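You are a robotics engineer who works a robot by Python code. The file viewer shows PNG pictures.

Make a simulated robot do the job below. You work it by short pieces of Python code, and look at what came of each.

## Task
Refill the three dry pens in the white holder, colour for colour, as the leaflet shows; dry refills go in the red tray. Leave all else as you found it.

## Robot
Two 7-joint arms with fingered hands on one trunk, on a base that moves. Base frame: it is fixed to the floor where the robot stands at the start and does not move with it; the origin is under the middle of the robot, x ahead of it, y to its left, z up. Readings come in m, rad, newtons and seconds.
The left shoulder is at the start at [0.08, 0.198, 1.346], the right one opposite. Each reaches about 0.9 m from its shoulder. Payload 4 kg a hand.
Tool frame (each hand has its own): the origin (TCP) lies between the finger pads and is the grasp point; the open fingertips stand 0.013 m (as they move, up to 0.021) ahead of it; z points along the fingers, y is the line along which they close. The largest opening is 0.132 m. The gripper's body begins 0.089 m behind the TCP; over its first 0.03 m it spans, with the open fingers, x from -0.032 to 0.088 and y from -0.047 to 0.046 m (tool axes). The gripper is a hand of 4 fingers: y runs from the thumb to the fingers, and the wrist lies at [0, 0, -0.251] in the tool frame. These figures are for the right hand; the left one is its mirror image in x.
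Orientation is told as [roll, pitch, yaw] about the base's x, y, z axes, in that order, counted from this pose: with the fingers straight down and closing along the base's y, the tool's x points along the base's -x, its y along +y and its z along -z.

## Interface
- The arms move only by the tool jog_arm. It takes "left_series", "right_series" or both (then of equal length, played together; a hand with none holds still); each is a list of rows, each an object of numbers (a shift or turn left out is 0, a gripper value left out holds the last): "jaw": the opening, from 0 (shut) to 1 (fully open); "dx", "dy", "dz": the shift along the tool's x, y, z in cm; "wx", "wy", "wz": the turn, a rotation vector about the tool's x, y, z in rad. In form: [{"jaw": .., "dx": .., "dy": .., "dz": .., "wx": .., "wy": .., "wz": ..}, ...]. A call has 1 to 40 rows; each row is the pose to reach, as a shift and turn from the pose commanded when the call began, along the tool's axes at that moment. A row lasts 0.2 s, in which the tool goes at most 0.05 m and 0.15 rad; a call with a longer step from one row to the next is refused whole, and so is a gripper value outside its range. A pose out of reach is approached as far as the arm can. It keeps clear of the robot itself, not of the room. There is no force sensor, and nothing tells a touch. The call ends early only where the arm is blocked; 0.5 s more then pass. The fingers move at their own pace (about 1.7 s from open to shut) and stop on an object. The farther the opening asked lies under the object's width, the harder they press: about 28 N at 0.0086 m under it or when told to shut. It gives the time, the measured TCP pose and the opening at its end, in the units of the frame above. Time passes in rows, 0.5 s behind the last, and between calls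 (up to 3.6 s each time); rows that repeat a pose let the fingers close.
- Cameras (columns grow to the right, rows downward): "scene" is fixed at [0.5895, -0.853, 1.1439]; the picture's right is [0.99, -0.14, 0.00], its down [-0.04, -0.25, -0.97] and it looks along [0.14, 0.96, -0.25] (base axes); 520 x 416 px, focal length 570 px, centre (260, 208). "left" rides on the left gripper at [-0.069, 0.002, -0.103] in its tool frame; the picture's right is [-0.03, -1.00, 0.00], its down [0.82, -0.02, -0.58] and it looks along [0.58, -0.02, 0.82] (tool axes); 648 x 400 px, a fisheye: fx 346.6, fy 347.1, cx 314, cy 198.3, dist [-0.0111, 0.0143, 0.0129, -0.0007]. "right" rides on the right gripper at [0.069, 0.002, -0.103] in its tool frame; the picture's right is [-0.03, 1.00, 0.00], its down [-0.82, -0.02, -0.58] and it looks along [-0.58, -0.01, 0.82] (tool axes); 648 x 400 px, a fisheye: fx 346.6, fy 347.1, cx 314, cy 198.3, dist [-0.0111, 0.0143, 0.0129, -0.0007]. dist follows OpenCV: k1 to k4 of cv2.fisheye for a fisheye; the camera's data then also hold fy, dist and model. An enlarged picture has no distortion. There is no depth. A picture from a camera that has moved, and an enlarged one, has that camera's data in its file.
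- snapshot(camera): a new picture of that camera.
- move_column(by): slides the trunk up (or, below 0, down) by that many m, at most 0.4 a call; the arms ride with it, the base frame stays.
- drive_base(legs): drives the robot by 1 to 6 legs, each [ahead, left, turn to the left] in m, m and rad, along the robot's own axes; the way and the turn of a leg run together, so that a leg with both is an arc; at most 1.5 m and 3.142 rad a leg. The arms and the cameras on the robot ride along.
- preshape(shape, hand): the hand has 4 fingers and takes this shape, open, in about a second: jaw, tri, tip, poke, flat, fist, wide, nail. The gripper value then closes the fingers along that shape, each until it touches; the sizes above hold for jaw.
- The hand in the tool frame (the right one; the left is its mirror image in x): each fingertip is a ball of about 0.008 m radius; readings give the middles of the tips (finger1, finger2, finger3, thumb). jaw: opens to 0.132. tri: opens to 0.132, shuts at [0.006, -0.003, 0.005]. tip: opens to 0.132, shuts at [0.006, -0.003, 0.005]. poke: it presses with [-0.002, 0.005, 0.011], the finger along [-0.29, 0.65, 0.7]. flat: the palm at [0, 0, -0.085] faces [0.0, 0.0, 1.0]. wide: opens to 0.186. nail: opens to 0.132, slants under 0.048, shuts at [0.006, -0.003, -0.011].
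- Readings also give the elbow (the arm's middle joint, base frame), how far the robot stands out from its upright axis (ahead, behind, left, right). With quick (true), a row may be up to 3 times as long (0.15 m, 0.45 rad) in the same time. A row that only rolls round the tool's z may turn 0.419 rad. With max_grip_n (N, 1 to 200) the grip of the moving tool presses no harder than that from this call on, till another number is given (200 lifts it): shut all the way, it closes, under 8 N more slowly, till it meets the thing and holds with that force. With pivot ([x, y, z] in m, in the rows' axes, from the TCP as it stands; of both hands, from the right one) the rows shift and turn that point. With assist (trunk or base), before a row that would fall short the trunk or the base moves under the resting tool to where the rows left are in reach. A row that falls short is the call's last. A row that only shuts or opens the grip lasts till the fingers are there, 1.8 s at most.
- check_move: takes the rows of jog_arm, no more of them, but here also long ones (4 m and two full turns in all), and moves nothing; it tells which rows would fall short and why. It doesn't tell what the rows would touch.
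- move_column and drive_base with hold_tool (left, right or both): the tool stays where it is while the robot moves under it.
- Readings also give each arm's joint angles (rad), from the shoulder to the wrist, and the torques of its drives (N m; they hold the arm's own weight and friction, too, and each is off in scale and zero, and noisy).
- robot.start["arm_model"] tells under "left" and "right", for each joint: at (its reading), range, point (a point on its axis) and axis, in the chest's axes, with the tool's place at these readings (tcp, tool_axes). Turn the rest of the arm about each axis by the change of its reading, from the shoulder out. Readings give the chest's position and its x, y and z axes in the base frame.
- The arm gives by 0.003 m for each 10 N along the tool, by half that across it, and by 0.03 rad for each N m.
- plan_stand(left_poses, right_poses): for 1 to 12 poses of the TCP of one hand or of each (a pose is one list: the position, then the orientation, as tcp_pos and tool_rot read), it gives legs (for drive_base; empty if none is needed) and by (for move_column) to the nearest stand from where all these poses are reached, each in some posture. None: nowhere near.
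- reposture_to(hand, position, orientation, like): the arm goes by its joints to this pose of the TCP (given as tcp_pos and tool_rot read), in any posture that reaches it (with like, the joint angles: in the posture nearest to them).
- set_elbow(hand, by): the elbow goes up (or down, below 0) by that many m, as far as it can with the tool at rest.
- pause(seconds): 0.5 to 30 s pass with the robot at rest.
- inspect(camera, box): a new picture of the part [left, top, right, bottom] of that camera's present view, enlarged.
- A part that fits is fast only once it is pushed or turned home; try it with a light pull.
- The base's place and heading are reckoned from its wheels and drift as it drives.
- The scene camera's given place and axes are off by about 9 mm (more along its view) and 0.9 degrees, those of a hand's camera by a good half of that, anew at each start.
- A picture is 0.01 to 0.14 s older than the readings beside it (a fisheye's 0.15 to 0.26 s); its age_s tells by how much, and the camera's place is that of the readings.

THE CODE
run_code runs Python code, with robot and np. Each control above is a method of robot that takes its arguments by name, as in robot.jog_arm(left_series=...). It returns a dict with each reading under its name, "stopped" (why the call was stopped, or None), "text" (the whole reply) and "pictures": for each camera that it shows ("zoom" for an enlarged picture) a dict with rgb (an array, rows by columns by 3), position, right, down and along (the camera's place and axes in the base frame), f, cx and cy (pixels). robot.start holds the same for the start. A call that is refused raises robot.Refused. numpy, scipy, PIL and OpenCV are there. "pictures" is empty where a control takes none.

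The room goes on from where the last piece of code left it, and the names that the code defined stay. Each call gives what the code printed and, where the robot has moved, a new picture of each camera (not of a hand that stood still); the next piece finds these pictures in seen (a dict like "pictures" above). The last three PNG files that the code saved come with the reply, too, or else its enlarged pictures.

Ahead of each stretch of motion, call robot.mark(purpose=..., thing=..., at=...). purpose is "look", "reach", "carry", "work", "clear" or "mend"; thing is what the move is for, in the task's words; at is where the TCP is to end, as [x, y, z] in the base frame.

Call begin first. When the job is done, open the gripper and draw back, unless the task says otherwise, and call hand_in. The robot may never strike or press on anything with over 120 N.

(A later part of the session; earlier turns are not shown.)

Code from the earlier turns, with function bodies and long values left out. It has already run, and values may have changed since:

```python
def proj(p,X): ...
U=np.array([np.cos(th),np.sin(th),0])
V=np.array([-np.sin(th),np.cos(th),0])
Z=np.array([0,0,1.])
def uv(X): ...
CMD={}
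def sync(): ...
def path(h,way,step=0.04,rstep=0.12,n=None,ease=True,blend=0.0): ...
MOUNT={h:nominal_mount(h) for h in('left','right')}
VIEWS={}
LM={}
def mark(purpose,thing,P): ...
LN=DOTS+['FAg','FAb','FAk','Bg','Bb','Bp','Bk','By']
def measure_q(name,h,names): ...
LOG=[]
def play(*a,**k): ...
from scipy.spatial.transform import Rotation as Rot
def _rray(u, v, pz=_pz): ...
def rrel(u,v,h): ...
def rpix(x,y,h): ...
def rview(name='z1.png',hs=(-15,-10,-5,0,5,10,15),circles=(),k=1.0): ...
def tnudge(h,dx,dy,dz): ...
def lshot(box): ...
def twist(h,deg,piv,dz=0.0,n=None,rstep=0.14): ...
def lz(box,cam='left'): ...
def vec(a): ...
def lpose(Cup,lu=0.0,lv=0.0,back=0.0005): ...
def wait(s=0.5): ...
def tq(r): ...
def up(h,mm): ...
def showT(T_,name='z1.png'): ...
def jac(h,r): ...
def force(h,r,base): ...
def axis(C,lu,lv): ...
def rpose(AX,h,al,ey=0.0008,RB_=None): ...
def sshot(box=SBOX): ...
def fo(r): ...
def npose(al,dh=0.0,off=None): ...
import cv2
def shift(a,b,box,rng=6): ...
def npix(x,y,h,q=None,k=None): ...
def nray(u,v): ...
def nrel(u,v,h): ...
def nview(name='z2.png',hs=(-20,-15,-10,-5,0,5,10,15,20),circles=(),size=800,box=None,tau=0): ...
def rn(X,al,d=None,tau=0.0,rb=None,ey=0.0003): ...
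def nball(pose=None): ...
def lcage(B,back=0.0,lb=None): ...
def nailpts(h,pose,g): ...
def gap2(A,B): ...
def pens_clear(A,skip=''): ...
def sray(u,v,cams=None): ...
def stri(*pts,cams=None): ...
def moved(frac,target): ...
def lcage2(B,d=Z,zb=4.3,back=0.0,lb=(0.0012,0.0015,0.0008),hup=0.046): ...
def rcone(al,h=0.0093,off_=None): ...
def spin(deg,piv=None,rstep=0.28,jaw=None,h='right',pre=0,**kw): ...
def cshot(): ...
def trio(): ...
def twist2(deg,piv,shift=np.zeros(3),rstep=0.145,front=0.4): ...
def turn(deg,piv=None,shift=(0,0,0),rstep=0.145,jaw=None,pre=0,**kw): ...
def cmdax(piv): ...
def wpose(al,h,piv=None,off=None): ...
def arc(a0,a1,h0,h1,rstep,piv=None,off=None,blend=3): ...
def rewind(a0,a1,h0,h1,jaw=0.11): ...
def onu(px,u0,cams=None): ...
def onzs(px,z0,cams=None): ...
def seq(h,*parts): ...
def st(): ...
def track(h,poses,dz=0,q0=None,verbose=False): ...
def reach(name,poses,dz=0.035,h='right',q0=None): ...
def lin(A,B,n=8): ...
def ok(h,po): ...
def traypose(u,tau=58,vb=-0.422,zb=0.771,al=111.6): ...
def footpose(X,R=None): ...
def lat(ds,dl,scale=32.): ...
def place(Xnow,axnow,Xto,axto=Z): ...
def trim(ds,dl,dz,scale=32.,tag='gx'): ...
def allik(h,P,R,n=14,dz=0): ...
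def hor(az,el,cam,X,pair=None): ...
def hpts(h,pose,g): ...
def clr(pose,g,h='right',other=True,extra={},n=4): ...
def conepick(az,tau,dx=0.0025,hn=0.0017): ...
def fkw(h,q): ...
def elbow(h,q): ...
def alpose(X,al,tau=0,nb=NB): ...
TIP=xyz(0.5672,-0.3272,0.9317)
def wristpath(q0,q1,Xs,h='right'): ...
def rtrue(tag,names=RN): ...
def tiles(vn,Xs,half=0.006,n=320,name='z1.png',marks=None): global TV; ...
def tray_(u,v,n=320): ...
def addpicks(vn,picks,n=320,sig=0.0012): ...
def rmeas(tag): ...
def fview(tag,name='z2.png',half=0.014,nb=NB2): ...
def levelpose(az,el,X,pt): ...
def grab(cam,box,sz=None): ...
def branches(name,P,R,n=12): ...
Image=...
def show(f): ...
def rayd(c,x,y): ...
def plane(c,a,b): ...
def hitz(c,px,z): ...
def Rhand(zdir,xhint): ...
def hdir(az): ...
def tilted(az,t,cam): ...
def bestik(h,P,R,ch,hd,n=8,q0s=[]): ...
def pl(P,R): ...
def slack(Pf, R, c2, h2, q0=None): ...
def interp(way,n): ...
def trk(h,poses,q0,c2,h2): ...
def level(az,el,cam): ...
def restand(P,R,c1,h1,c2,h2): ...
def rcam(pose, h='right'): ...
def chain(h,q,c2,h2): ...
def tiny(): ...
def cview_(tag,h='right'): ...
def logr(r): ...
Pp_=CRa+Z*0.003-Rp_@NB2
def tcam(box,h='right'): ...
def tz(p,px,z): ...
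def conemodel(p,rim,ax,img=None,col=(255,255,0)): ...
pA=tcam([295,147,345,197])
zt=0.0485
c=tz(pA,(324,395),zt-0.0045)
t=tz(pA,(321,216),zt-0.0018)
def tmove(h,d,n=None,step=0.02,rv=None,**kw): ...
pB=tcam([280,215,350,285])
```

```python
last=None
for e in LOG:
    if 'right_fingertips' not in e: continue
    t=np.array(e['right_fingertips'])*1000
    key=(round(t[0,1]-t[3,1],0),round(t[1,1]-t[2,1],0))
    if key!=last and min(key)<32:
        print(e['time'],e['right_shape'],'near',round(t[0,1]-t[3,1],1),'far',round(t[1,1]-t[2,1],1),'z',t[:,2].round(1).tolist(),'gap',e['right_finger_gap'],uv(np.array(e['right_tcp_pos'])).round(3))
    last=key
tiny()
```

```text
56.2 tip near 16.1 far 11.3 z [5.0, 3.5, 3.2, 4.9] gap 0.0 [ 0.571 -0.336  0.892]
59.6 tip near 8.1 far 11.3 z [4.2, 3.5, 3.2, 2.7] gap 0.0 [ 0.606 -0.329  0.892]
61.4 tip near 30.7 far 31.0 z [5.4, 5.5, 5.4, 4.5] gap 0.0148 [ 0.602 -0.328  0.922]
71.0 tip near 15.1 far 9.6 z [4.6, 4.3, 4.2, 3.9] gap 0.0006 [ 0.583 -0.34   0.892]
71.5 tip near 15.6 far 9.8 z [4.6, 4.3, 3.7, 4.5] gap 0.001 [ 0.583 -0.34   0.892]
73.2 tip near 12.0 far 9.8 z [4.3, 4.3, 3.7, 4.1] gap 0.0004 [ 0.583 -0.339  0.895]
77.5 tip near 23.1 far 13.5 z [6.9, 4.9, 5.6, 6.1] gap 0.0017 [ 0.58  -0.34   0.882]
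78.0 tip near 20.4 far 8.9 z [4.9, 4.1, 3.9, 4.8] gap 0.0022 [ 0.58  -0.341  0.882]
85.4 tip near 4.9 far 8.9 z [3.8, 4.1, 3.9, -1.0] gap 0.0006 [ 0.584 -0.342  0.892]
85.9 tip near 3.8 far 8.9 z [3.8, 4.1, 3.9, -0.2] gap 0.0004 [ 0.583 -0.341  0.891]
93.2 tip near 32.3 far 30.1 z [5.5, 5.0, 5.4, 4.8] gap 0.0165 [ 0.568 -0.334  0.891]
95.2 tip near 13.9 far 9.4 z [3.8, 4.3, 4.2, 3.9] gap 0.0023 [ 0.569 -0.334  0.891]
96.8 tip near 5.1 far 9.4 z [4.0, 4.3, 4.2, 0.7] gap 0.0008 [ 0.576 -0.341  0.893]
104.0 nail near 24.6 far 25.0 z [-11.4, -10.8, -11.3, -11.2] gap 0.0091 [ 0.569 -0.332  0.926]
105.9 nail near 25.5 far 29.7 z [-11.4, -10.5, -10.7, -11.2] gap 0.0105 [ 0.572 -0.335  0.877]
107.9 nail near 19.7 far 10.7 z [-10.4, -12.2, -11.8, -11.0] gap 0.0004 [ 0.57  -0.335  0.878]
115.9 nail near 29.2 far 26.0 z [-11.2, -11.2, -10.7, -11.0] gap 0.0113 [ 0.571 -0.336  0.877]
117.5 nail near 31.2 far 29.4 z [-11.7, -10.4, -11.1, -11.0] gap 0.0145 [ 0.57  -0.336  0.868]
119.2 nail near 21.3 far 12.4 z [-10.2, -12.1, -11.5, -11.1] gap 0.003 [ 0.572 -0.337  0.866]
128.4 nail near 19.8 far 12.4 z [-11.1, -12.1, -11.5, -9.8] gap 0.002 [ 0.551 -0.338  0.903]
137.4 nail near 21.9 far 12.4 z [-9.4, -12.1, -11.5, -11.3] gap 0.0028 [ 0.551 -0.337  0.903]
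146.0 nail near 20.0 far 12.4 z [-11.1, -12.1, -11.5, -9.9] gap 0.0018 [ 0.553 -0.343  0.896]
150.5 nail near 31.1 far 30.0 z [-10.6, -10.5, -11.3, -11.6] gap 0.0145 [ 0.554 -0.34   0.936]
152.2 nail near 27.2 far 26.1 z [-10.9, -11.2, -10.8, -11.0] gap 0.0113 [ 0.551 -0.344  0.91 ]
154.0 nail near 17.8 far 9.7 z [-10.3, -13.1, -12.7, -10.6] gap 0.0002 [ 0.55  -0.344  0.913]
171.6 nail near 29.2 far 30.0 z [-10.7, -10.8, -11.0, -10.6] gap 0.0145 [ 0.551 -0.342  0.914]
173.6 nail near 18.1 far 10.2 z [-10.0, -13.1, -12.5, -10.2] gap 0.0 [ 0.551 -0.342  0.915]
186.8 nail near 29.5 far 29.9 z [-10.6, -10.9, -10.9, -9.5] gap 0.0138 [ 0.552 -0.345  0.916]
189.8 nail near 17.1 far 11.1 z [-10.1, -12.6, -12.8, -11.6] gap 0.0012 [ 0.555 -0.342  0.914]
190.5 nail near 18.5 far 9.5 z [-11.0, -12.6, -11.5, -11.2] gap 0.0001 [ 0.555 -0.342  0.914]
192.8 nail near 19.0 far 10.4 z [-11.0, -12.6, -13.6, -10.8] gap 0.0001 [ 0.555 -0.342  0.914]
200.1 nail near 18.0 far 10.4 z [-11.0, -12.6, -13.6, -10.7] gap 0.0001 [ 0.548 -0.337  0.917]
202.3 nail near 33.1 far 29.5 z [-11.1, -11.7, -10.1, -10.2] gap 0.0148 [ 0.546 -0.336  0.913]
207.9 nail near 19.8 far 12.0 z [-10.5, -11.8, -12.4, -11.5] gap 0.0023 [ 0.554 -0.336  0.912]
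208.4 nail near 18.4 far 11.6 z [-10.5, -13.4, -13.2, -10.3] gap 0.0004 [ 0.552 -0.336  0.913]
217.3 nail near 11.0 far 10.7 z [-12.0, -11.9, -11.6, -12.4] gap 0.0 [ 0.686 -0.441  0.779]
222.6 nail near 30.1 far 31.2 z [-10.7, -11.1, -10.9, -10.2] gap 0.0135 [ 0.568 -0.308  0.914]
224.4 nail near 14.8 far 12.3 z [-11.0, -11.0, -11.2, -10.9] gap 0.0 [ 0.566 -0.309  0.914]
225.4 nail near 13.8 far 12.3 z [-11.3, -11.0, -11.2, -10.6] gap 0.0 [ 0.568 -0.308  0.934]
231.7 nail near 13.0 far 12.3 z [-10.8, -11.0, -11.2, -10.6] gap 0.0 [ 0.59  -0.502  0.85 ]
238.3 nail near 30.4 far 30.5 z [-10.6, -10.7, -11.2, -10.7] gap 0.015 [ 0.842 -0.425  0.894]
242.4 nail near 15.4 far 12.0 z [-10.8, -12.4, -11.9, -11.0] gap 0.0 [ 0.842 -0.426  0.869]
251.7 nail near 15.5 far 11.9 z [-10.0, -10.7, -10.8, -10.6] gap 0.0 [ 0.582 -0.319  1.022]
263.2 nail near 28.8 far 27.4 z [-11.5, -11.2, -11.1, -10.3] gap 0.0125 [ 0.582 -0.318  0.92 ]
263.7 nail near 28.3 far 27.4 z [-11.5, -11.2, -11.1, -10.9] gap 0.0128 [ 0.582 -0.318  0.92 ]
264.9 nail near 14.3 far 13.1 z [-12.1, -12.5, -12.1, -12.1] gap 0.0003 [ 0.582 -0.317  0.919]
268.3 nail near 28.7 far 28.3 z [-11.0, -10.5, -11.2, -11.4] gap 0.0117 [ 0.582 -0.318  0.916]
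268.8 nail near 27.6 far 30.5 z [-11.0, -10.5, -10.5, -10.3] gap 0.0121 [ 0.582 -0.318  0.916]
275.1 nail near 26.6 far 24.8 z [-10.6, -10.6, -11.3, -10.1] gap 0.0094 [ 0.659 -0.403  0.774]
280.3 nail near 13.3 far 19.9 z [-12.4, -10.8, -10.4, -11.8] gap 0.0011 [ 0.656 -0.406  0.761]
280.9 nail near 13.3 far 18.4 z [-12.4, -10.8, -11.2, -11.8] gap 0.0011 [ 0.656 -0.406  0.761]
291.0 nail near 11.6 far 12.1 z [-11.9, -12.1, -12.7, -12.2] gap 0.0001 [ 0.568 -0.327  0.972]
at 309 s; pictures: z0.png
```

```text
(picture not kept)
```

```python
for e in LOG:
    if 'right_fingertips' in e and (205<e['time']<218 or 274<e['time']<292):
        t=np.array(e['right_fingertips'])*1000
        print(e['time'],t.round(1).tolist(),e['right_finger_gap'],uv(np.array(e['right_tcp_pos'])).round(4))
for zt in (0.003,0.0045,0.006):
    a=tz(pB,(270,192),zt-0.0045);b=tz(pB,(443,190),zt-0.0045);c=(a+b)/2
    print(zt,'rim',(c*1000).round(1),'dia',round(np.linalg.norm(a-b)*1000,2))
for px in ((100,255),(583,245)): print('nail',(tz(pB,px,-0.011+0.00665)*1000).round(1))
for px in ((146,375),(540,365)): print('ball',(tz(pB,px,-0.011)*1000).round(1))
tiny()
```

```text
205.3 [[17.7, 16.3, -11.1], [-18.0, 14.3, -11.7], [-18.0, -15.2, -10.1], [17.3, -16.8, -10.2]] 0.0148 [ 0.5534 -0.3333  0.913 ]
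205.8 [[17.7, 16.3, -11.1], [-18.0, 14.3, -11.7], [-18.0, -15.2, -10.1], [17.3, -16.8, -10.2]] 0.0148 [ 0.5535 -0.3332  0.913 ]
206.3 [[17.7, 16.3, -11.1], [-18.0, 14.3, -11.7], [-18.0, -15.2, -10.1], [17.3, -16.8, -10.2]] 0.0148 [ 0.5535 -0.3332  0.913 ]
207.9 [[18.3, 8.5, -10.5], [-17.8, 6.1, -11.8], [-18.2, -5.9, -12.4], [17.8, -11.3, -11.5]] 0.0023 [ 0.5536 -0.3363  0.9118]
208.4 [[18.3, 8.5, -10.5], [-17.5, 5.3, -13.4], [-18.5, -6.3, -13.2], [18.2, -9.9, -10.3]] 0.0004 [ 0.5523 -0.3358  0.913 ]
208.9 [[18.3, 8.5, -10.5], [-17.5, 5.3, -13.4], [-18.5, -6.3, -13.2], [18.2, -9.9, -10.3]] 0.0004 [ 0.5528 -0.3359  0.9127]
210.7 [[18.3, 8.5, -10.5], [-17.5, 5.3, -13.4], [-18.5, -6.3, -13.2], [18.2, -9.9, -10.3]] 0.0004 [ 0.5525 -0.3358  0.9126]
211.2 [[18.3, 8.5, -10.5], [-17.5, 5.3, -13.4], [-18.5, -6.3, -13.2], [18.2, -9.9, -10.3]] 0.0004 [ 0.5526 -0.3358  0.9126]
212.3 [[18.3, 8.5, -10.5], [-17.5, 5.3, -13.4], [-18.5, -6.3, -13.2], [18.2, -9.9, -10.3]] 0.0004 [ 0.5526 -0.3359  0.9127]
212.8 [[18.3, 8.5, -10.5], [-17.5, 5.3, -13.4], [-18.5, -6.3, -13.2], [18.2, -9.9, -10.3]] 0.0004 [ 0.5527 -0.3358  0.9127]
213.5 [[18.3, 8.5, -10.5], [-17.5, 5.3, -13.4], [-18.5, -6.3, -13.2], [18.2, -9.9, -10.3]] 0.0005 [ 0.5524 -0.3349  0.9141]
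214.0 [[18.3, 8.5, -10.5], [-17.5, 5.3, -13.4], [-18.5, -6.3, -13.2], [18.2, -9.9, -10.3]] 0.0005 [ 0.5525 -0.3348  0.9142]
217.3 [[17.8, 5.1, -12.0], [-17.4, 4.9, -11.9], [-18.2, -5.8, -11.6], [19.2, -5.9, -12.4]] 0.0 [ 0.6863 -0.4409  0.7787]
217.8 [[17.8, 5.1, -12.0], [-17.4, 4.9, -11.9], [-18.2, -5.8, -11.6], [19.2, -5.9, -12.4]] 0.0 [ 0.6863 -0.4408  0.7789]
275.1 [[17.9, 13.2, -10.6], [-18.0, 12.9, -10.6], [-18.2, -11.9, -11.3], [17.9, -13.4, -10.1]] 0.0094 [ 0.6587 -0.4029  0.7739]
275.6 [[17.9, 13.2, -10.6], [-18.0, 12.9, -10.6], [-18.2, -11.9, -11.3], [17.9, -13.4, -10.1]] 0.0094 [ 0.6586 -0.403   0.7742]
276.8 [[17.9, 13.2, -10.6], [-18.0, 12.9, -10.6], [-18.2, -11.9, -11.3], [17.9, -13.4, -10.1]] 0.0094 [ 0.6543 -0.4076  0.761 ]
277.4 [[17.9, 13.2, -10.6], [-18.0, 12.9, -10.6], [-18.2, -11.9, -11.3], [17.9, -13.4, -10.1]] 0.0094 [ 0.6544 -0.4076  0.7611]
278.0 [[17.9, 13.2, -10.6], [-18.0, 12.9, -10.6], [-18.2, -11.9, -11.3], [17.9, -13.4, -10.1]] 0.0094 [ 0.6551 -0.4055  0.7631]
278.5 [[17.9, 13.2, -10.6], [-18.0, 12.9, -10.6], [-18.2, -11.9, -11.3], [17.9, -13.4, -10.1]] 0.0094 [ 0.6551 -0.4055  0.7631]
278.9 [[17.9, 13.2, -10.6], [-18.0, 12.9, -10.6], [-18.2, -11.9, -11.3], [17.9, -13.4, -10.1]] 0.0094 [ 0.6558 -0.4056  0.7607]
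279.4 [[17.9, 13.2, -10.6], [-18.0, 12.9, -10.6], [-18.2, -11.9, -11.3], [17.9, -13.4, -10.1]] 0.0094 [ 0.6557 -0.4057  0.7608]
280.3 [[17.6, 6.1, -12.4], [-17.7, 9.4, -10.8], [-18.3, -10.5, -10.4], [17.5, -7.2, -11.8]] 0.0011 [ 0.6556 -0.4056  0.7607]
280.9 [[17.6, 6.1, -12.4], [-17.7, 9.4, -10.8], [-19.0, -9.0, -11.2], [17.5, -7.2, -11.8]] 0.0011 [ 0.6556 -0.4056  0.7609]
282.0 [[17.6, 6.1, -12.4], [-17.7, 9.4, -10.8], [-19.0, -9.0, -11.2], [17.5, -7.2, -11.8]] 0.0011 [ 0.6545 -0.4066  0.7772]
282.5 [[17.6, 6.1, -12.4], [-17.7, 9.4, -10.8], [-19.0, -9.0, -11.2], [17.5, -7.2, -11.8]] 0.0011 [ 0.6545 -0.4066  0.7771]
291.0 [[17.4, 5.4, -11.9], [-17.9, 6.5, -12.1], [-18.0, -5.6, -12.7], [18.2, -6.2, -12.2]] 0.0001 [ 0.5677 -0.327   0.9716]
291.5 [[17.4, 5.4, -11.9], [-17.9, 6.5, -12.1], [-18.0, -5.6, -12.7], [18.2, -6.2, -12.2]] 0.0001 [ 0.5677 -0.3269  0.9716]
0.003 rim [-15.3   0.8  -1.5] dia 9.09
0.0045 rim [-16.6   0.8  -0. ] dia 9.23
0.006 rim [-17.9   0.8   1.5] dia 9.37
nail [-17.  -12.6  -4.4]
nail [-16.8  12.5  -4.4]
ball [-19.1  -9.9 -11. ]
ball [-18.8   9.8 -11. ]
at 309 s; pictures: z0.png
```

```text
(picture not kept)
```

```python
base_=dict(LOG[-1])
r=tmove('right',[2.0,0.8,9.0],n=4)
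pB=tcam([280,215,350,285]);Image.fromarray(pB['rgb']).save('z1.png')
try: print(force('right',LOG[-1],base_))
except Exception as e: print(e)
print(base_['right_joint torques'],LOG[-1]['right_joint torques'])
```

```text
right t 311.0 uvz [ 0.8575 -0.7511  0.7574] err mm(uvz) [-4.2  2.3  3.4] rot err [-0.    -0.009 -0.006] gap 0.0184
  tips [[0.0177, 0.0182, -0.0109], [-0.0178, 0.0175, -0.0111], [-0.0183, -0.0178, -0.0108], [0.0181, -0.0184, -0.0111]] 
  q [0.239, 0.916, 0.124, 0.562, 0.628, -1.939, -0.311] chest [0.3303, -0.2914, 1.1937]
unsupported operand type(s) for -: 'float' and 'dict'
[0.85, 18.84, 12.24, 5.44, 0.05, 0.01, 0.21] [1.36, 18.65, 11.89, 5.67, 0.14, -0.03, 0.23]
at 311 s; pictures: scene, right, z1.png
```

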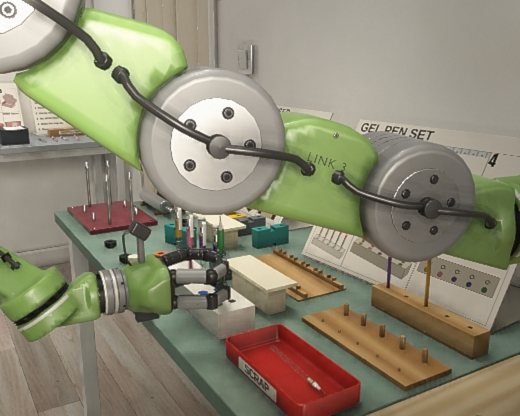

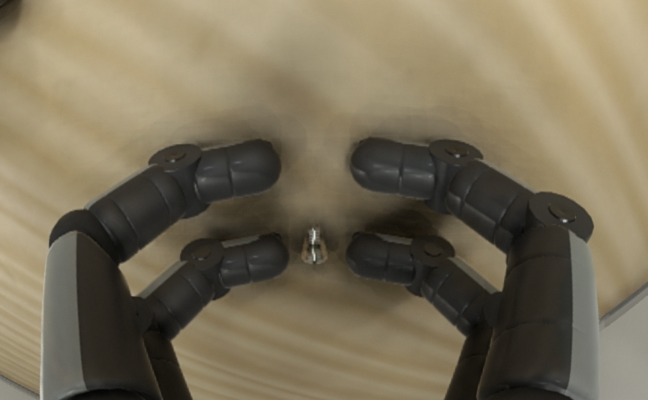

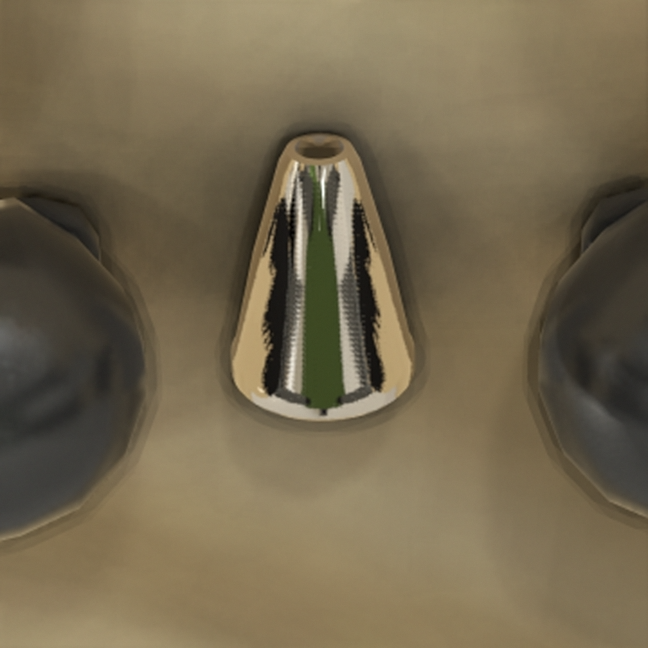

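```python
for zt in (-0.0015,-0.003,-0.0045):
    a=tz(pB,(232,369),zt-0.0045);b=tz(pB,(414,367),zt-0.0045);c=(a+b)/2;t=tz(pB,(319,148),zt-0.0018)
    print(zt,'rim',(c*1000).round(1),'dia',round(np.linalg.norm(a-b)*1000,2),'tip',(t*1000).round(1),'len',round(np.linalg.norm(t-c)*1000,2))
zt=-0.003;c=tz(pB,(323,370),zt-0.0045);t=tz(pB,(319,148),zt-0.0018)
Image.fromarray(conemodel(pB,c,t-c)).save('z1.png')
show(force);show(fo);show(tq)
```

```text
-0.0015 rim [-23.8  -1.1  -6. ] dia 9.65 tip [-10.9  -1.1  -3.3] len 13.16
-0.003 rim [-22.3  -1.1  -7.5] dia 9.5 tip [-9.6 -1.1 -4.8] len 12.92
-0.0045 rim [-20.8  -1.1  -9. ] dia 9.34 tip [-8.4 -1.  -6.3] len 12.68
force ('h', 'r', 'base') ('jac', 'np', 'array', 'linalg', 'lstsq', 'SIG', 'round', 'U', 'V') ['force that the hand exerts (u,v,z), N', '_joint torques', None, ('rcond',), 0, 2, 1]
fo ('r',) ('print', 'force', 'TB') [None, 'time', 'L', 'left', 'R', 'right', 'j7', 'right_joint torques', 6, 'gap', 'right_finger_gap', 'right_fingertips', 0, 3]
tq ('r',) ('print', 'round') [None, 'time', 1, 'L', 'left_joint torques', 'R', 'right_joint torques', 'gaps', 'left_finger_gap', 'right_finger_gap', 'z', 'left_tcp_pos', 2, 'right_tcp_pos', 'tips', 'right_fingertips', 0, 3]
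at 311 s; pictures: z1.png
```

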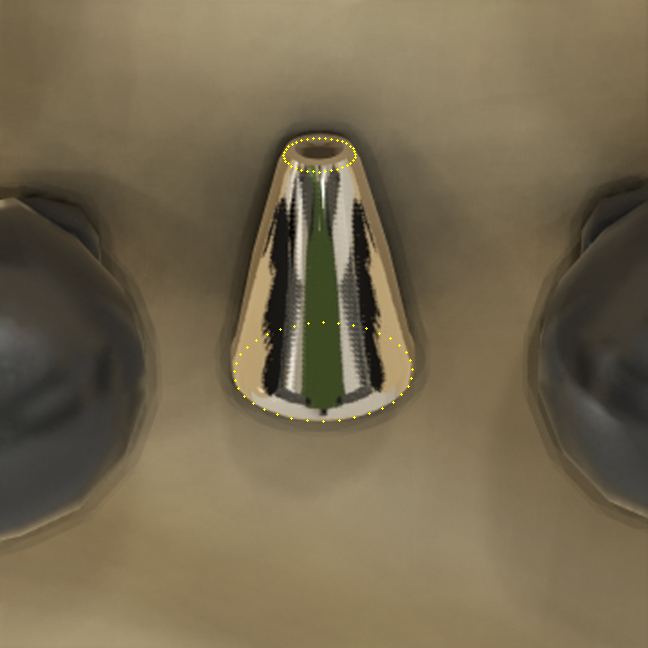

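```python
def fz(r,b,h='right'):
    return force(h,r,{h:np.array(b[h+'_joint torques'])}) if False else np.round(np.array(r[h+'_joint torques'])-np.array(b[h+'_joint torques']),2)
b=dict(LOG[-1])
r=tmove('right',[-2.0,-0.9,0.8],n=2)
pB=tcam([280,215,350,285]);Image.fromarray(pB['rgb']).save('z1.png');print(fz(LOG[-1],b))
```

```text
right t 312.1 uvz [ 0.8581 -0.7528  0.758 ] err mm(uvz) [-4.2  2.6  4.8] rot err [-0.    -0.009 -0.006] gap 0.0184
  tips [[0.0177, 0.0182, -0.0109], [-0.0178, 0.0175, -0.0111], [-0.0183, -0.0178, -0.0108], [0.0181, -0.0184, -0.0111]] 
  q [0.243, 0.923, 0.119, 0.557, 0.627, -1.934, -0.316] chest [0.3302, -0.2914, 1.1937]
[-0.43  0.13 -0.08 -0.43 -0.02  0.08 -0.02]
at 312 s; pictures: scene, z1.png
```

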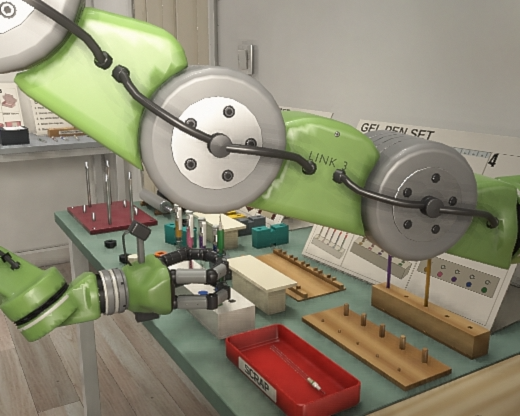

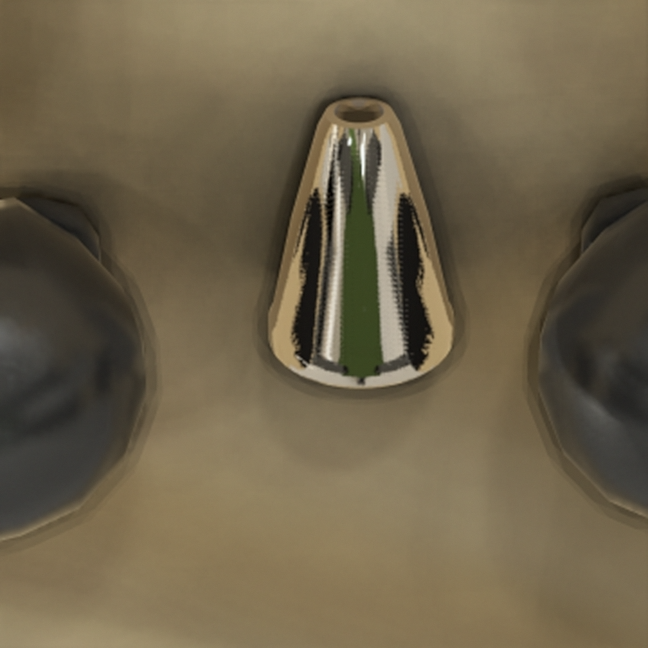

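```python
r=tmove('right',[0,0.4,1.5],n=2)
pB=tcam([280,215,350,285]);Image.fromarray(pB['rgb']).save('z1.png');print(fz(LOG[-1],b))
```

```text
right t 313.2 uvz [ 0.8556 -0.7532  0.7575] err mm(uvz) [-6.9  2.   5.8] rot err [-0.    -0.009 -0.006] gap 0.0185
  tips [[0.0177, 0.0182, -0.0109], [-0.0178, 0.0175, -0.0111], [-0.0183, -0.0178, -0.0108], [0.0181, -0.0184, -0.0111]] 
  q [0.243, 0.93, 0.11, 0.55, 0.621, -1.925, -0.321] chest [0.3299, -0.2914, 1.1938]
[-0.93 -0.73 -0.99 -1.34  0.05  0.19 -0.03]
at 313 s; pictures: scene, z1.png
```

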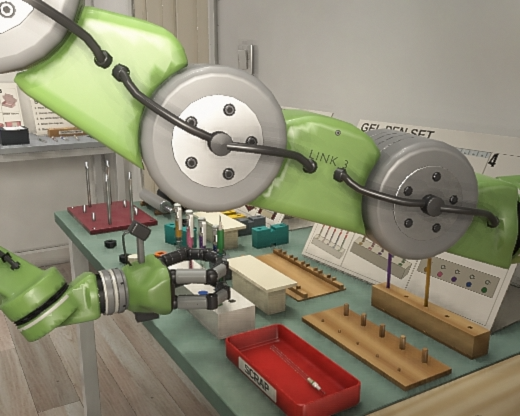

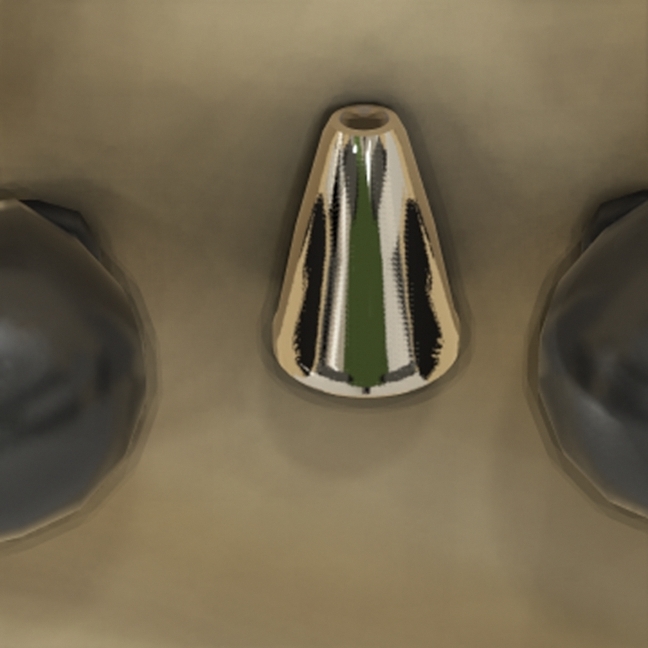

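```python
r=play(right=[CMD['right']],rjaw=0.0,max_grip_n=5)
pC=tcam([280,215,350,285]);t1=LOG[-1]['time']
P_,R_=CMD['right']
r=play(right=[(P_+Z*0.004,R_),(P_+Z*0.012,R_)])
pD=tcam([280,215,350,285])
Image.fromarray(np.hstack([pC['rgb'],pD['rgb']])).save('z1.png')
```

```text
right t 313.9 uvz [ 0.8559 -0.7529  0.7575] err mm(uvz) [-6.7  2.3  5.8] rot err [-0.    -0.009 -0.006] gap 0.0077
  tips [[0.0184, 0.0106, -0.0116], [-0.0182, 0.0113, -0.0107], [-0.0187, -0.0101, -0.011], [0.018, -0.0114, -0.0104]] 
  q [0.243, 0.93, 0.11, 0.55, 0.621, -1.925, -0.321] chest [0.3299, -0.2913, 1.1938]
right t 315.1 uvz [ 0.8551 -0.7527  0.7669] err mm(uvz) [-7.5  2.5  3.2] rot err [-0.001 -0.01  -0.006] gap 0.0011
  tips [[0.0185, 0.0055, -0.0103], [-0.0187, 0.0099, -0.0114], [-0.0182, -0.0106, -0.0112], [0.018, -0.0073, -0.0112]] 
  q [0.243, 0.897, 0.159, 0.576, 0.651, -1.983, -0.291] chest [0.33, -0.2913, 1.1937]
at 315 s; pictures: scene, right, z1.png
```

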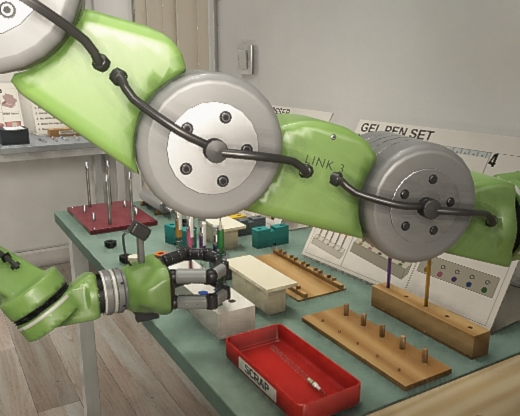

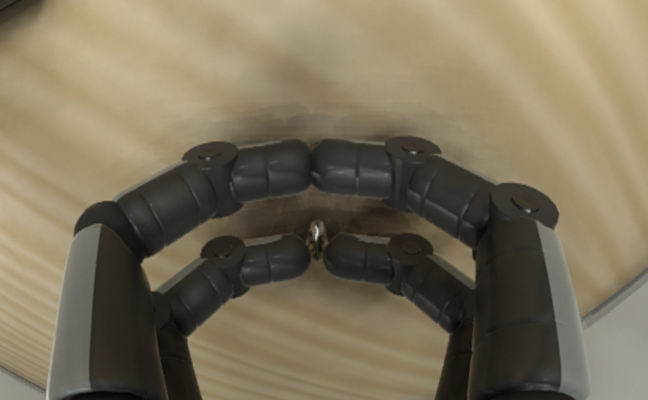

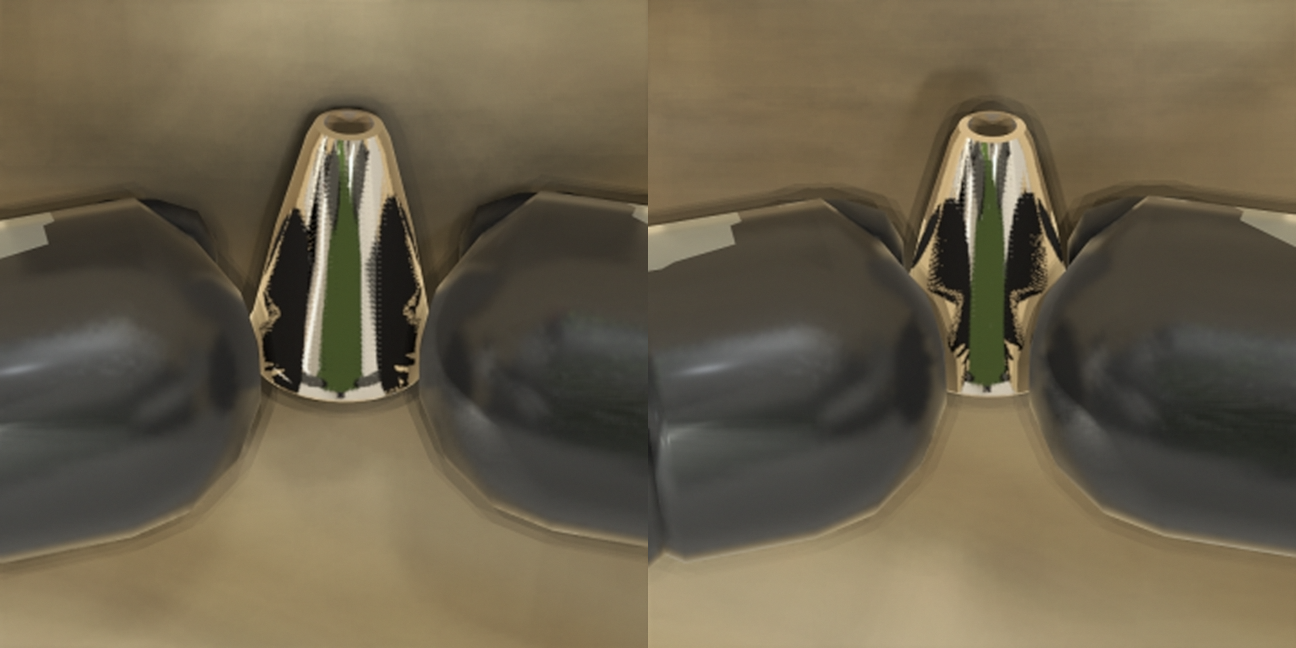

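```python
r=robot.pause(seconds=1.5);logr(r);print(r['right_fingertips'],r['time'])
pE=tcam([280,215,350,285])
def mshift(a,b,box,rng=40):
    x0,y0,x1,y1=box;A=cv2.cvtColor(a,cv2.COLOR_RGB2GRAY).astype(np.float32);B=cv2.cvtColor(b,cv2.COLOR_RGB2GRAY).astype(np.float32)
    xa,ya=max(0,x0-rng),max(0,y0-rng)
    m=cv2.matchTemplate(B[ya:y1+rng,xa:x1+rng],A[y0:y1,x0:x1],cv2.TM_CCOEFF_NORMED);_,v,_,l=cv2.minMaxLoc(m)
    return l[0]+xa-x0,l[1]+ya-y0,round(v,2)
print(mshift(pD['rgb'],pE['rgb'],(300,100,390,170)))
Image.fromarray(np.hstack([pD['rgb'][60:460,200:480],pE['rgb'][60:460,200:480]])).save('z1.png')
```

```text
[[0.0185, 0.0055, -0.0103], [-0.0187, 0.0099, -0.0114], [-0.0182, -0.0106, -0.0112], [0.018, -0.0073, -0.0112]] 316.7
(-2, -1, 0.99)
at 317 s; pictures: scene, z1.png
```

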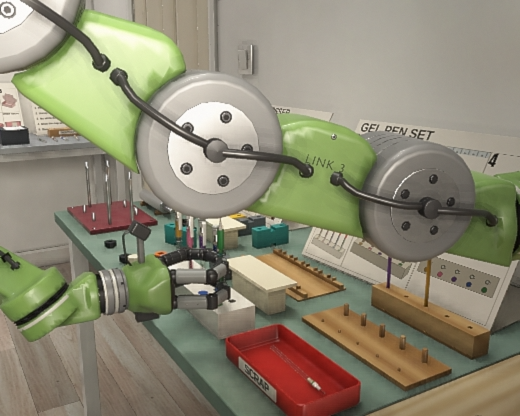

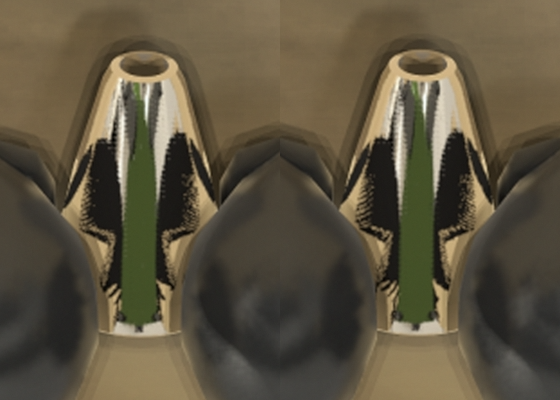

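```python
mark('carry','green pen cone',TIP+Z*0.03)
b=dict(LOG[-1])
r=robot.move_column(by=0.195,hold_tool='left');logr(r)
print(r['stopped'],r['time'],r['chest position'],r['right_fingertips'])
for h in ('left','right'): print(h,uv(np.array(r[h+'_tcp_pos'])),(uv(np.array(r[h+'_tcp_pos']))-uv(np.array(b[h+'_tcp_pos'])))*1000,r[h+'_joint angles'],r[h+'_finger_gap'],r[h+'_tool_rot'])
CMD['right']=(CMD['right'][0]+Z*0.195,CMD['right'][1])
pF=tcam([280,215,350,285]);print(mshift(pD['rgb'],pF['rgb'],(300,100,390,170)))
measure_q('Lm2','left',LN);print('left true',uv(VIEWS['Lm2']['fit'][0]),'was',uv(VIEWS['Lk7']['fit'][0]))
Image.fromarray(pF['rgb']).save('z1.png')
```

```text
None 320.3 [0.3305, -0.2919, 1.3855] [[0.0185, 0.0055, -0.0103], [-0.0187, 0.0099, -0.0114], [-0.0182, -0.0106, -0.0112], [0.018, -0.0073, -0.0112]]
left [ 0.5747 -0.3228  0.8483] [ 1.1736 -1.1102 -0.5   ] [-1.189, -0.419, -0.009, 1.342, 0.876, 1.466, 0.293] 0.0059 [-1.396, -1.557, 1.703]
right [ 0.8561 -0.753   0.9625] [  0.6315  -0.035  195.7   ] [0.243, 0.888, 0.182, 0.569, 0.658, -1.995, -0.286] 0.0011 [0.004, -0.008, -0.519]
(-2, -1, 0.49)
left true [ 0.5764 -0.3267  0.8498] was [ 0.5755 -0.3282  0.8456]
at 320 s; pictures: scene, right, z1.png
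```

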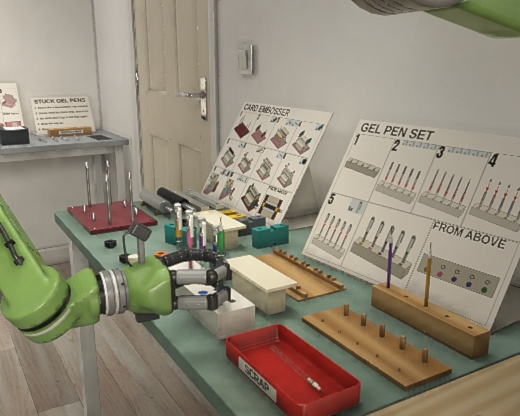

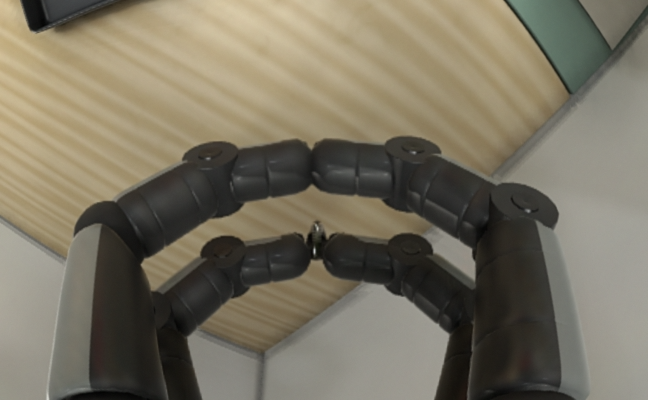

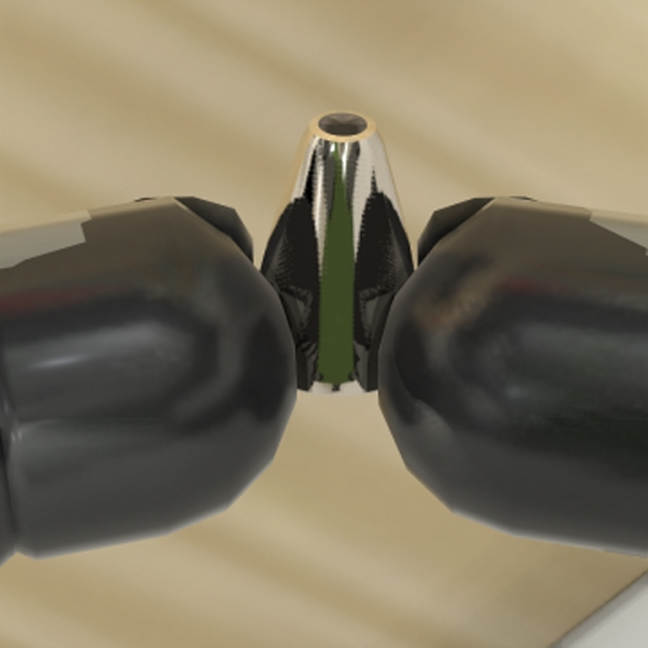

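```python
TIPn=TIP+(VIEWS['Lm2']['fit'][0]-VIEWS['Lk7']['fit'][0]);print(uv(TIPn))
RIMT=np.array([-0.0195,0,-0.008])
Rl_=level(100,12,-1);BI=vec([-0.003,0.002,0.002])
Pl_=TIPn+Z*0.012-Rl_@RIMT-BI
way=[(Pl_-Rl_[:,2]*0.02+Z*0.015,Rl_),(Pl_,Rl_)]
po=path('right',way,step=0.025,rstep=0.1,blend=1.0)
print(len(po),ok('right',po));print([min(clr(p_,0.07).items(),key=lambda x:x[1]) for p_ in po[::3]+[po[-1]]])
ch,hd,qs=st();Q,E=trk('right',po,qs['right'],ch,hd);print(Q[::3].round(2),E.max())
print([uv(p_[0]).round(3).tolist() for p_ in po[::3]])
tiny()
```

```text
[ 0.5681 -0.3257  0.9358]
27 every row is in reach
[('rack', 215.7), ('rack', 203.2), ('refills', 167.6), ('refills', 131.8), ('refills', 99.0), ('refills', 94.9), ('refills', 108.9), ('other', 69.3), ('other', 34.1), ('other', 27.3)]
[[ 0.24  1.    0.08  0.49  0.62 -1.91 -0.33]
 [ 0.25  0.91  0.19  0.49  0.79 -2.06 -0.23]
 [ 0.25  0.74  0.44  0.41  1.12 -2.27 -0.02]
 [ 0.26  0.56  0.68  0.25  1.42 -2.39  0.14]
 [ 0.25  0.39  0.89  0.11  1.68 -2.43  0.23]
 [ 0.22  0.21  1.02  0.03  1.92 -2.45  0.3 ]
 [ 0.16  0.02  1.08  0.03  2.15 -2.42  0.32]
 [ 0.04 -0.13  1.08  0.03  2.37 -2.34  0.26]
 [-0.08 -0.15  1.    0.04  2.47 -2.25  0.16]] 5.759492891462872e-06
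[[0.861, -0.753, 0.959], [0.842, -0.726, 0.96], [0.803, -0.67, 0.963], [0.761, -0.61, 0.965], [0.719, -0.55, 0.968], [0.677, -0.49, 0.971], [0.635, -0.431, 0.973], [0.593, -0.371, 0.976], [0.572, -0.332, 0.971]]
at 320 s; pictures: scene, z0.png
```

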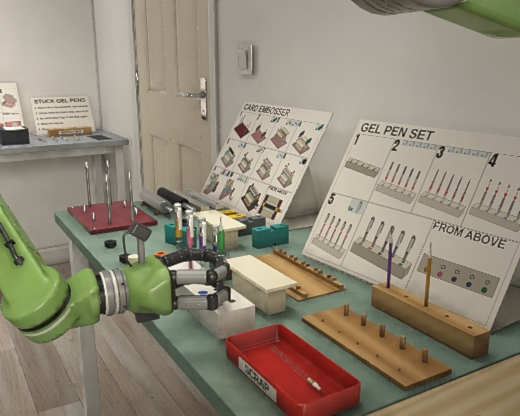

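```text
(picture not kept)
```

```python
mark('carry','green pen cone',Pl_)
r=play(right=po+[po[-1]])
pG=tcam([270,200,370,300]);pF2=tcam([280,215,350,285]);print(mshift(pF['rgb'],pF2['rgb'],(300,100,390,150)))
r=robot.inspect(camera='left',box=[290,0,390,60]);pl1=r['pictures']['zoom']
Image.fromarray(np.hstack([pG['rgb'],pl1['rgb']])).save('z1.png')
```

```text
right t 326.3 uvz [ 0.5656 -0.3201  0.9678] err mm(uvz) [-4.9  3.9  1.2] rot err [-0.002 -0.007 -0.005] gap 0.0011
  tips [[0.0185, 0.0055, -0.0103], [-0.0187, 0.0099, -0.0114], [-0.0182, -0.0106, -0.0112], [0.018, -0.0073, -0.0112]] 
  q [-0.113, -0.22, 0.93, 0.278, 2.461, -2.176, 0.192] chest [0.328, -0.2911, 1.3828]
(-4, 2, 0.59)
at 326 s; pictures: scene, right, z1.png
```

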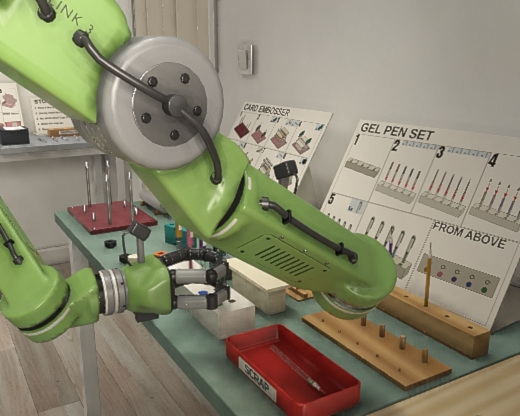

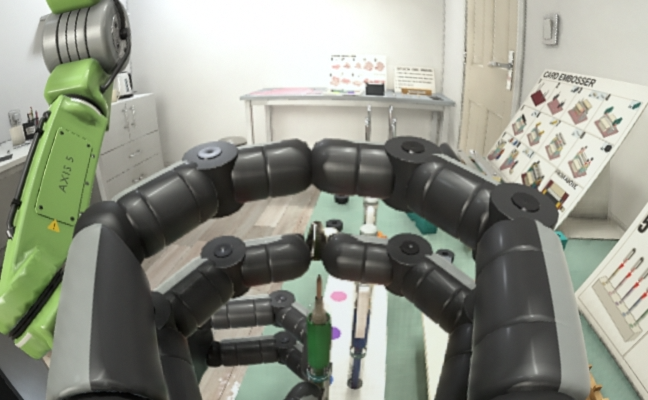

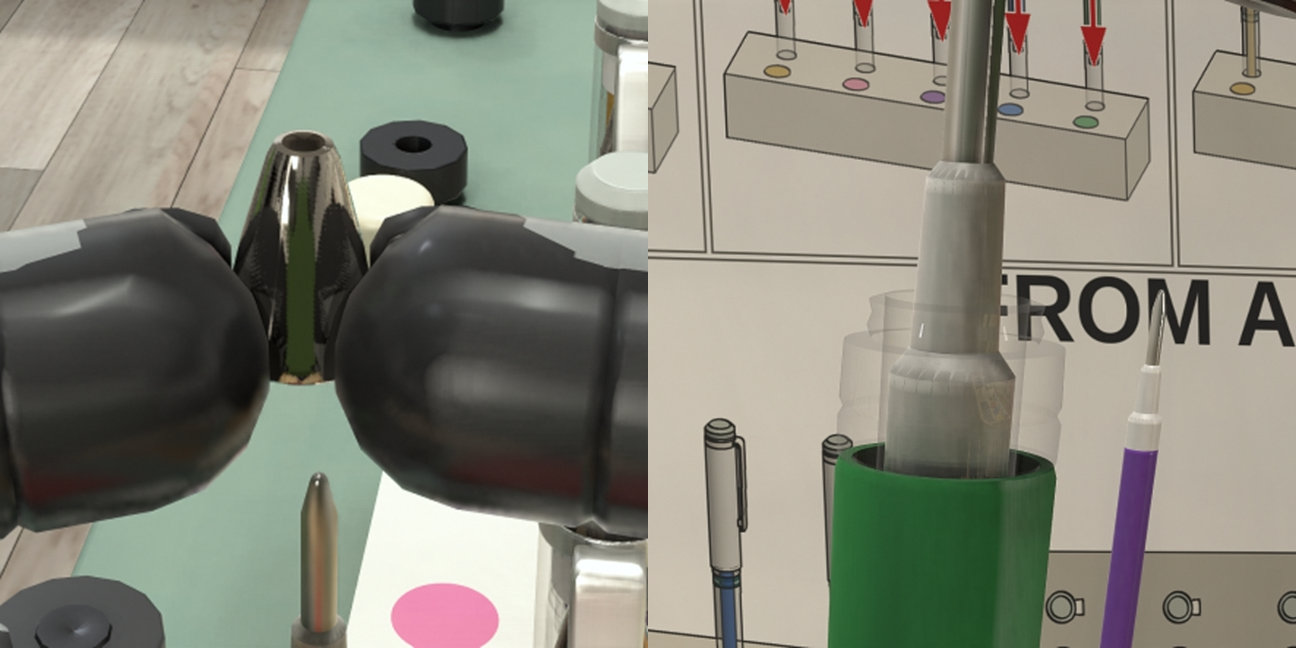

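```python
pH=tcam([275,255,405,400]);Image.fromarray(pH['rgb']).resize((1296,1296),Image.LANCZOS).save('z1.png')
P_,R_=CMD['right']
for n_ in ('dotk','dotp','doty','topb','topp','holeb','dotb'): print(n_,uv(LM[n_]).round(4),2*proj(pH,R_.T@(LM[n_]-P_-BI)))
for dz_ in (0,-0.0108,-0.0188,-0.0235,-0.0589): print(dz_,2*proj(pH,R_.T@(TIPn+Z*dz_-P_-BI)))
```

```text
dotk [ 0.5623 -0.1733  0.8006] [624.5471 331.0102]
dotp [ 0.5622 -0.2231  0.8007] [575.2379 632.4424]
doty [ 0.5625 -0.1234  0.8007] [662.5927 103.4282]
topb [ 0.586 -0.273  0.903] [819.2228 140.1973]
topp [ 0.5861 -0.2231  0.9029] [ 840.8949 -181.7973]
holeb [ 0.5859 -0.2729  0.8006] [ 768.9833 1092.1049]
dotb [ 0.562  -0.273   0.8007] [ 504.744  1052.2397]
0 [454.0158 181.8988]
-0.0108 [456.8596 351.7806]
-0.0188 [458.8517 470.7783]
-0.0235 [459.9796 538.1565]
-0.0589 [467.5924 992.9147]
at 326 s; pictures: z1.png
```

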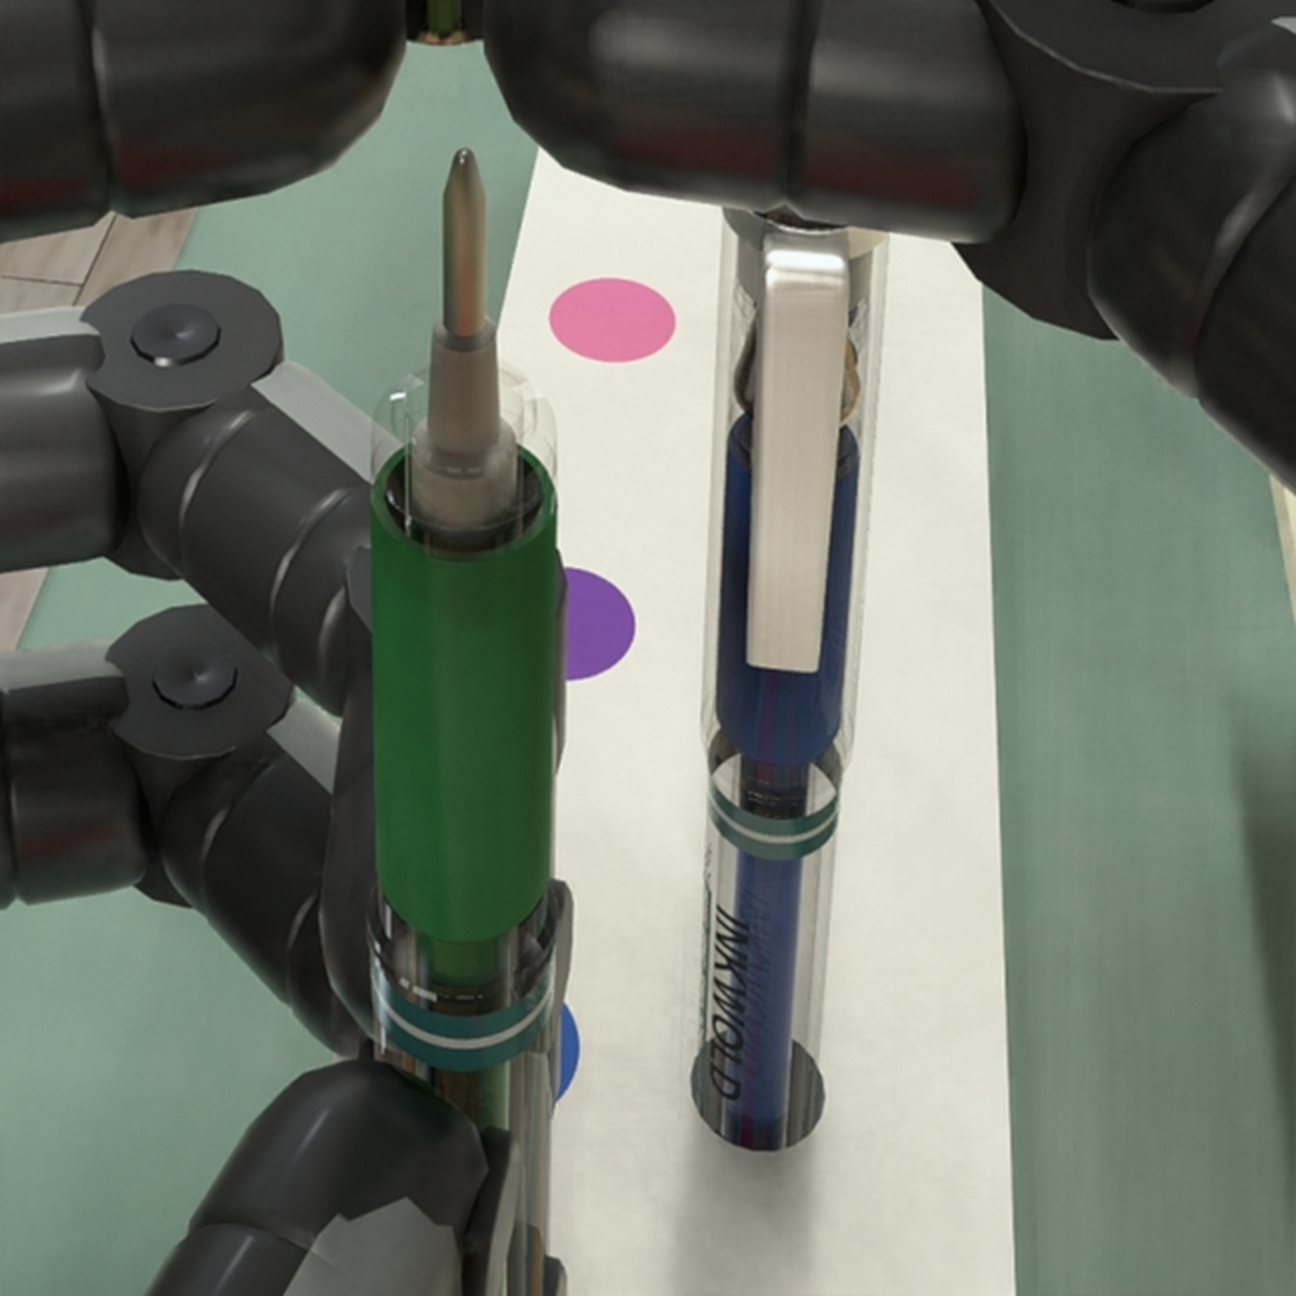

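```python
from scipy.optimize import least_squares
def solve_tool(p,obs,pose,k=2,sr=0.006,st_=0.006):
    "obs: list of (world point, px, sigma mm); gives the true tool pose"
    P_,R_=pose
    def f(x):
        R2=R_@Rot.from_rotvec(x[3:]).as_matrix();res=[]
        for X_,px,sg in obs:
            Xt_=R2.T@(X_-P_-x[:3]);o,d=rayd(p,px[0]/k,px[1]/k);e=np.cross(Xt_-o,d)
            res+=list(e/(sg*1e-3))
        return np.r_[res,x[3:]/sr,x[:3]/st_]
    s=least_squares(f,np.zeros(6),x_scale=1e-3);x=s.x
    print('shift uvz',(np.array([x[:3]@U,x[:3]@V,x[2]])*1000).round(1),'rot',x[3:].round(4),'res',np.round([np.linalg.norm(s.fun[3*i:3*i+3])*obs[i][2] for i in range(len(obs))],2))
    return P_+x[:3],R_@Rot.from_rotvec(x[3:]).as_matrix()
obs=[(TIPn,(464,150),0.4),(TIPn-Z*0.0233,(464,498),0.5),(TIPn-Z*0.0587,(464,977),0.6),(LM['dotk'],(612,320),0.4),(LM['dotp'],(567,624),0.4),(LM['holeb'],(758,1092),0.4),(LM['dotb'],(500,1052),0.6)]
Tt=solve_tool(pH,obs,CMD['right'])
Tt2=solve_tool(pH,obs[3:],CMD['right'])
for T_ in (Tt,Tt2): print('rim',uv(T_[0]+T_[1]@RIMT),'tip in tool',(T_[1].T@(TIPn-T_[0])*1000).round(1))
# sizes as a range check
for px1,px2,D_ in (((372,498),(557,498),10.6),):
    for z_ in (-0.008,-0.012,-0.016):
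        a=tz(pH,np.array(px1)/2,z_);b_=tz(pH,np.array(px2)/2,z_);print(z_,((a+b_)*500).round(1),np.linalg.norm(a-b_)*1000)
t=tz(pG,(303,144),-0.0055);print('cone tip',t*1000, 'rim near edge',tz(pG,(302,384),-0.0125)*1000)
c=np.array([-0.0198,t[1],-0.008]);Image.fromarray(conemodel(pG,c,t-c)).save('z1.png');print(np.linalg.norm(t-c))
```

```text
shift uvz [-3.8  3.7 -1.6] rot [-0.0035  0.0018 -0.0084] res [0.3  0.62 0.11 0.34 0.22 0.5  0.61]
shift uvz [-2.5  4.5 -1. ] rot [-0.0033 -0.002  -0.0006] res [0.33 0.29 0.29 0.66]
rim [ 0.5674 -0.3239  0.9443] tip in tool [-27.3   0.3 -11.6]
rim [ 0.5686 -0.3232  0.9449] tip in tool [-27.8  -0.9 -12.2]
-0.008 [-61.2   0.3  -8. ] 10.807629159844721
-0.012 [-55.5   0.3 -12. ] 10.328045554263841
-0.016 [-49.7   0.3 -16. ] 9.848461948682955
cone tip [-7.8231 -0.1004 -5.5   ] rim near edge [-19.3096  -0.3654 -12.5   ]
0.012234990731095213
at 326 s; pictures: z1.png
```

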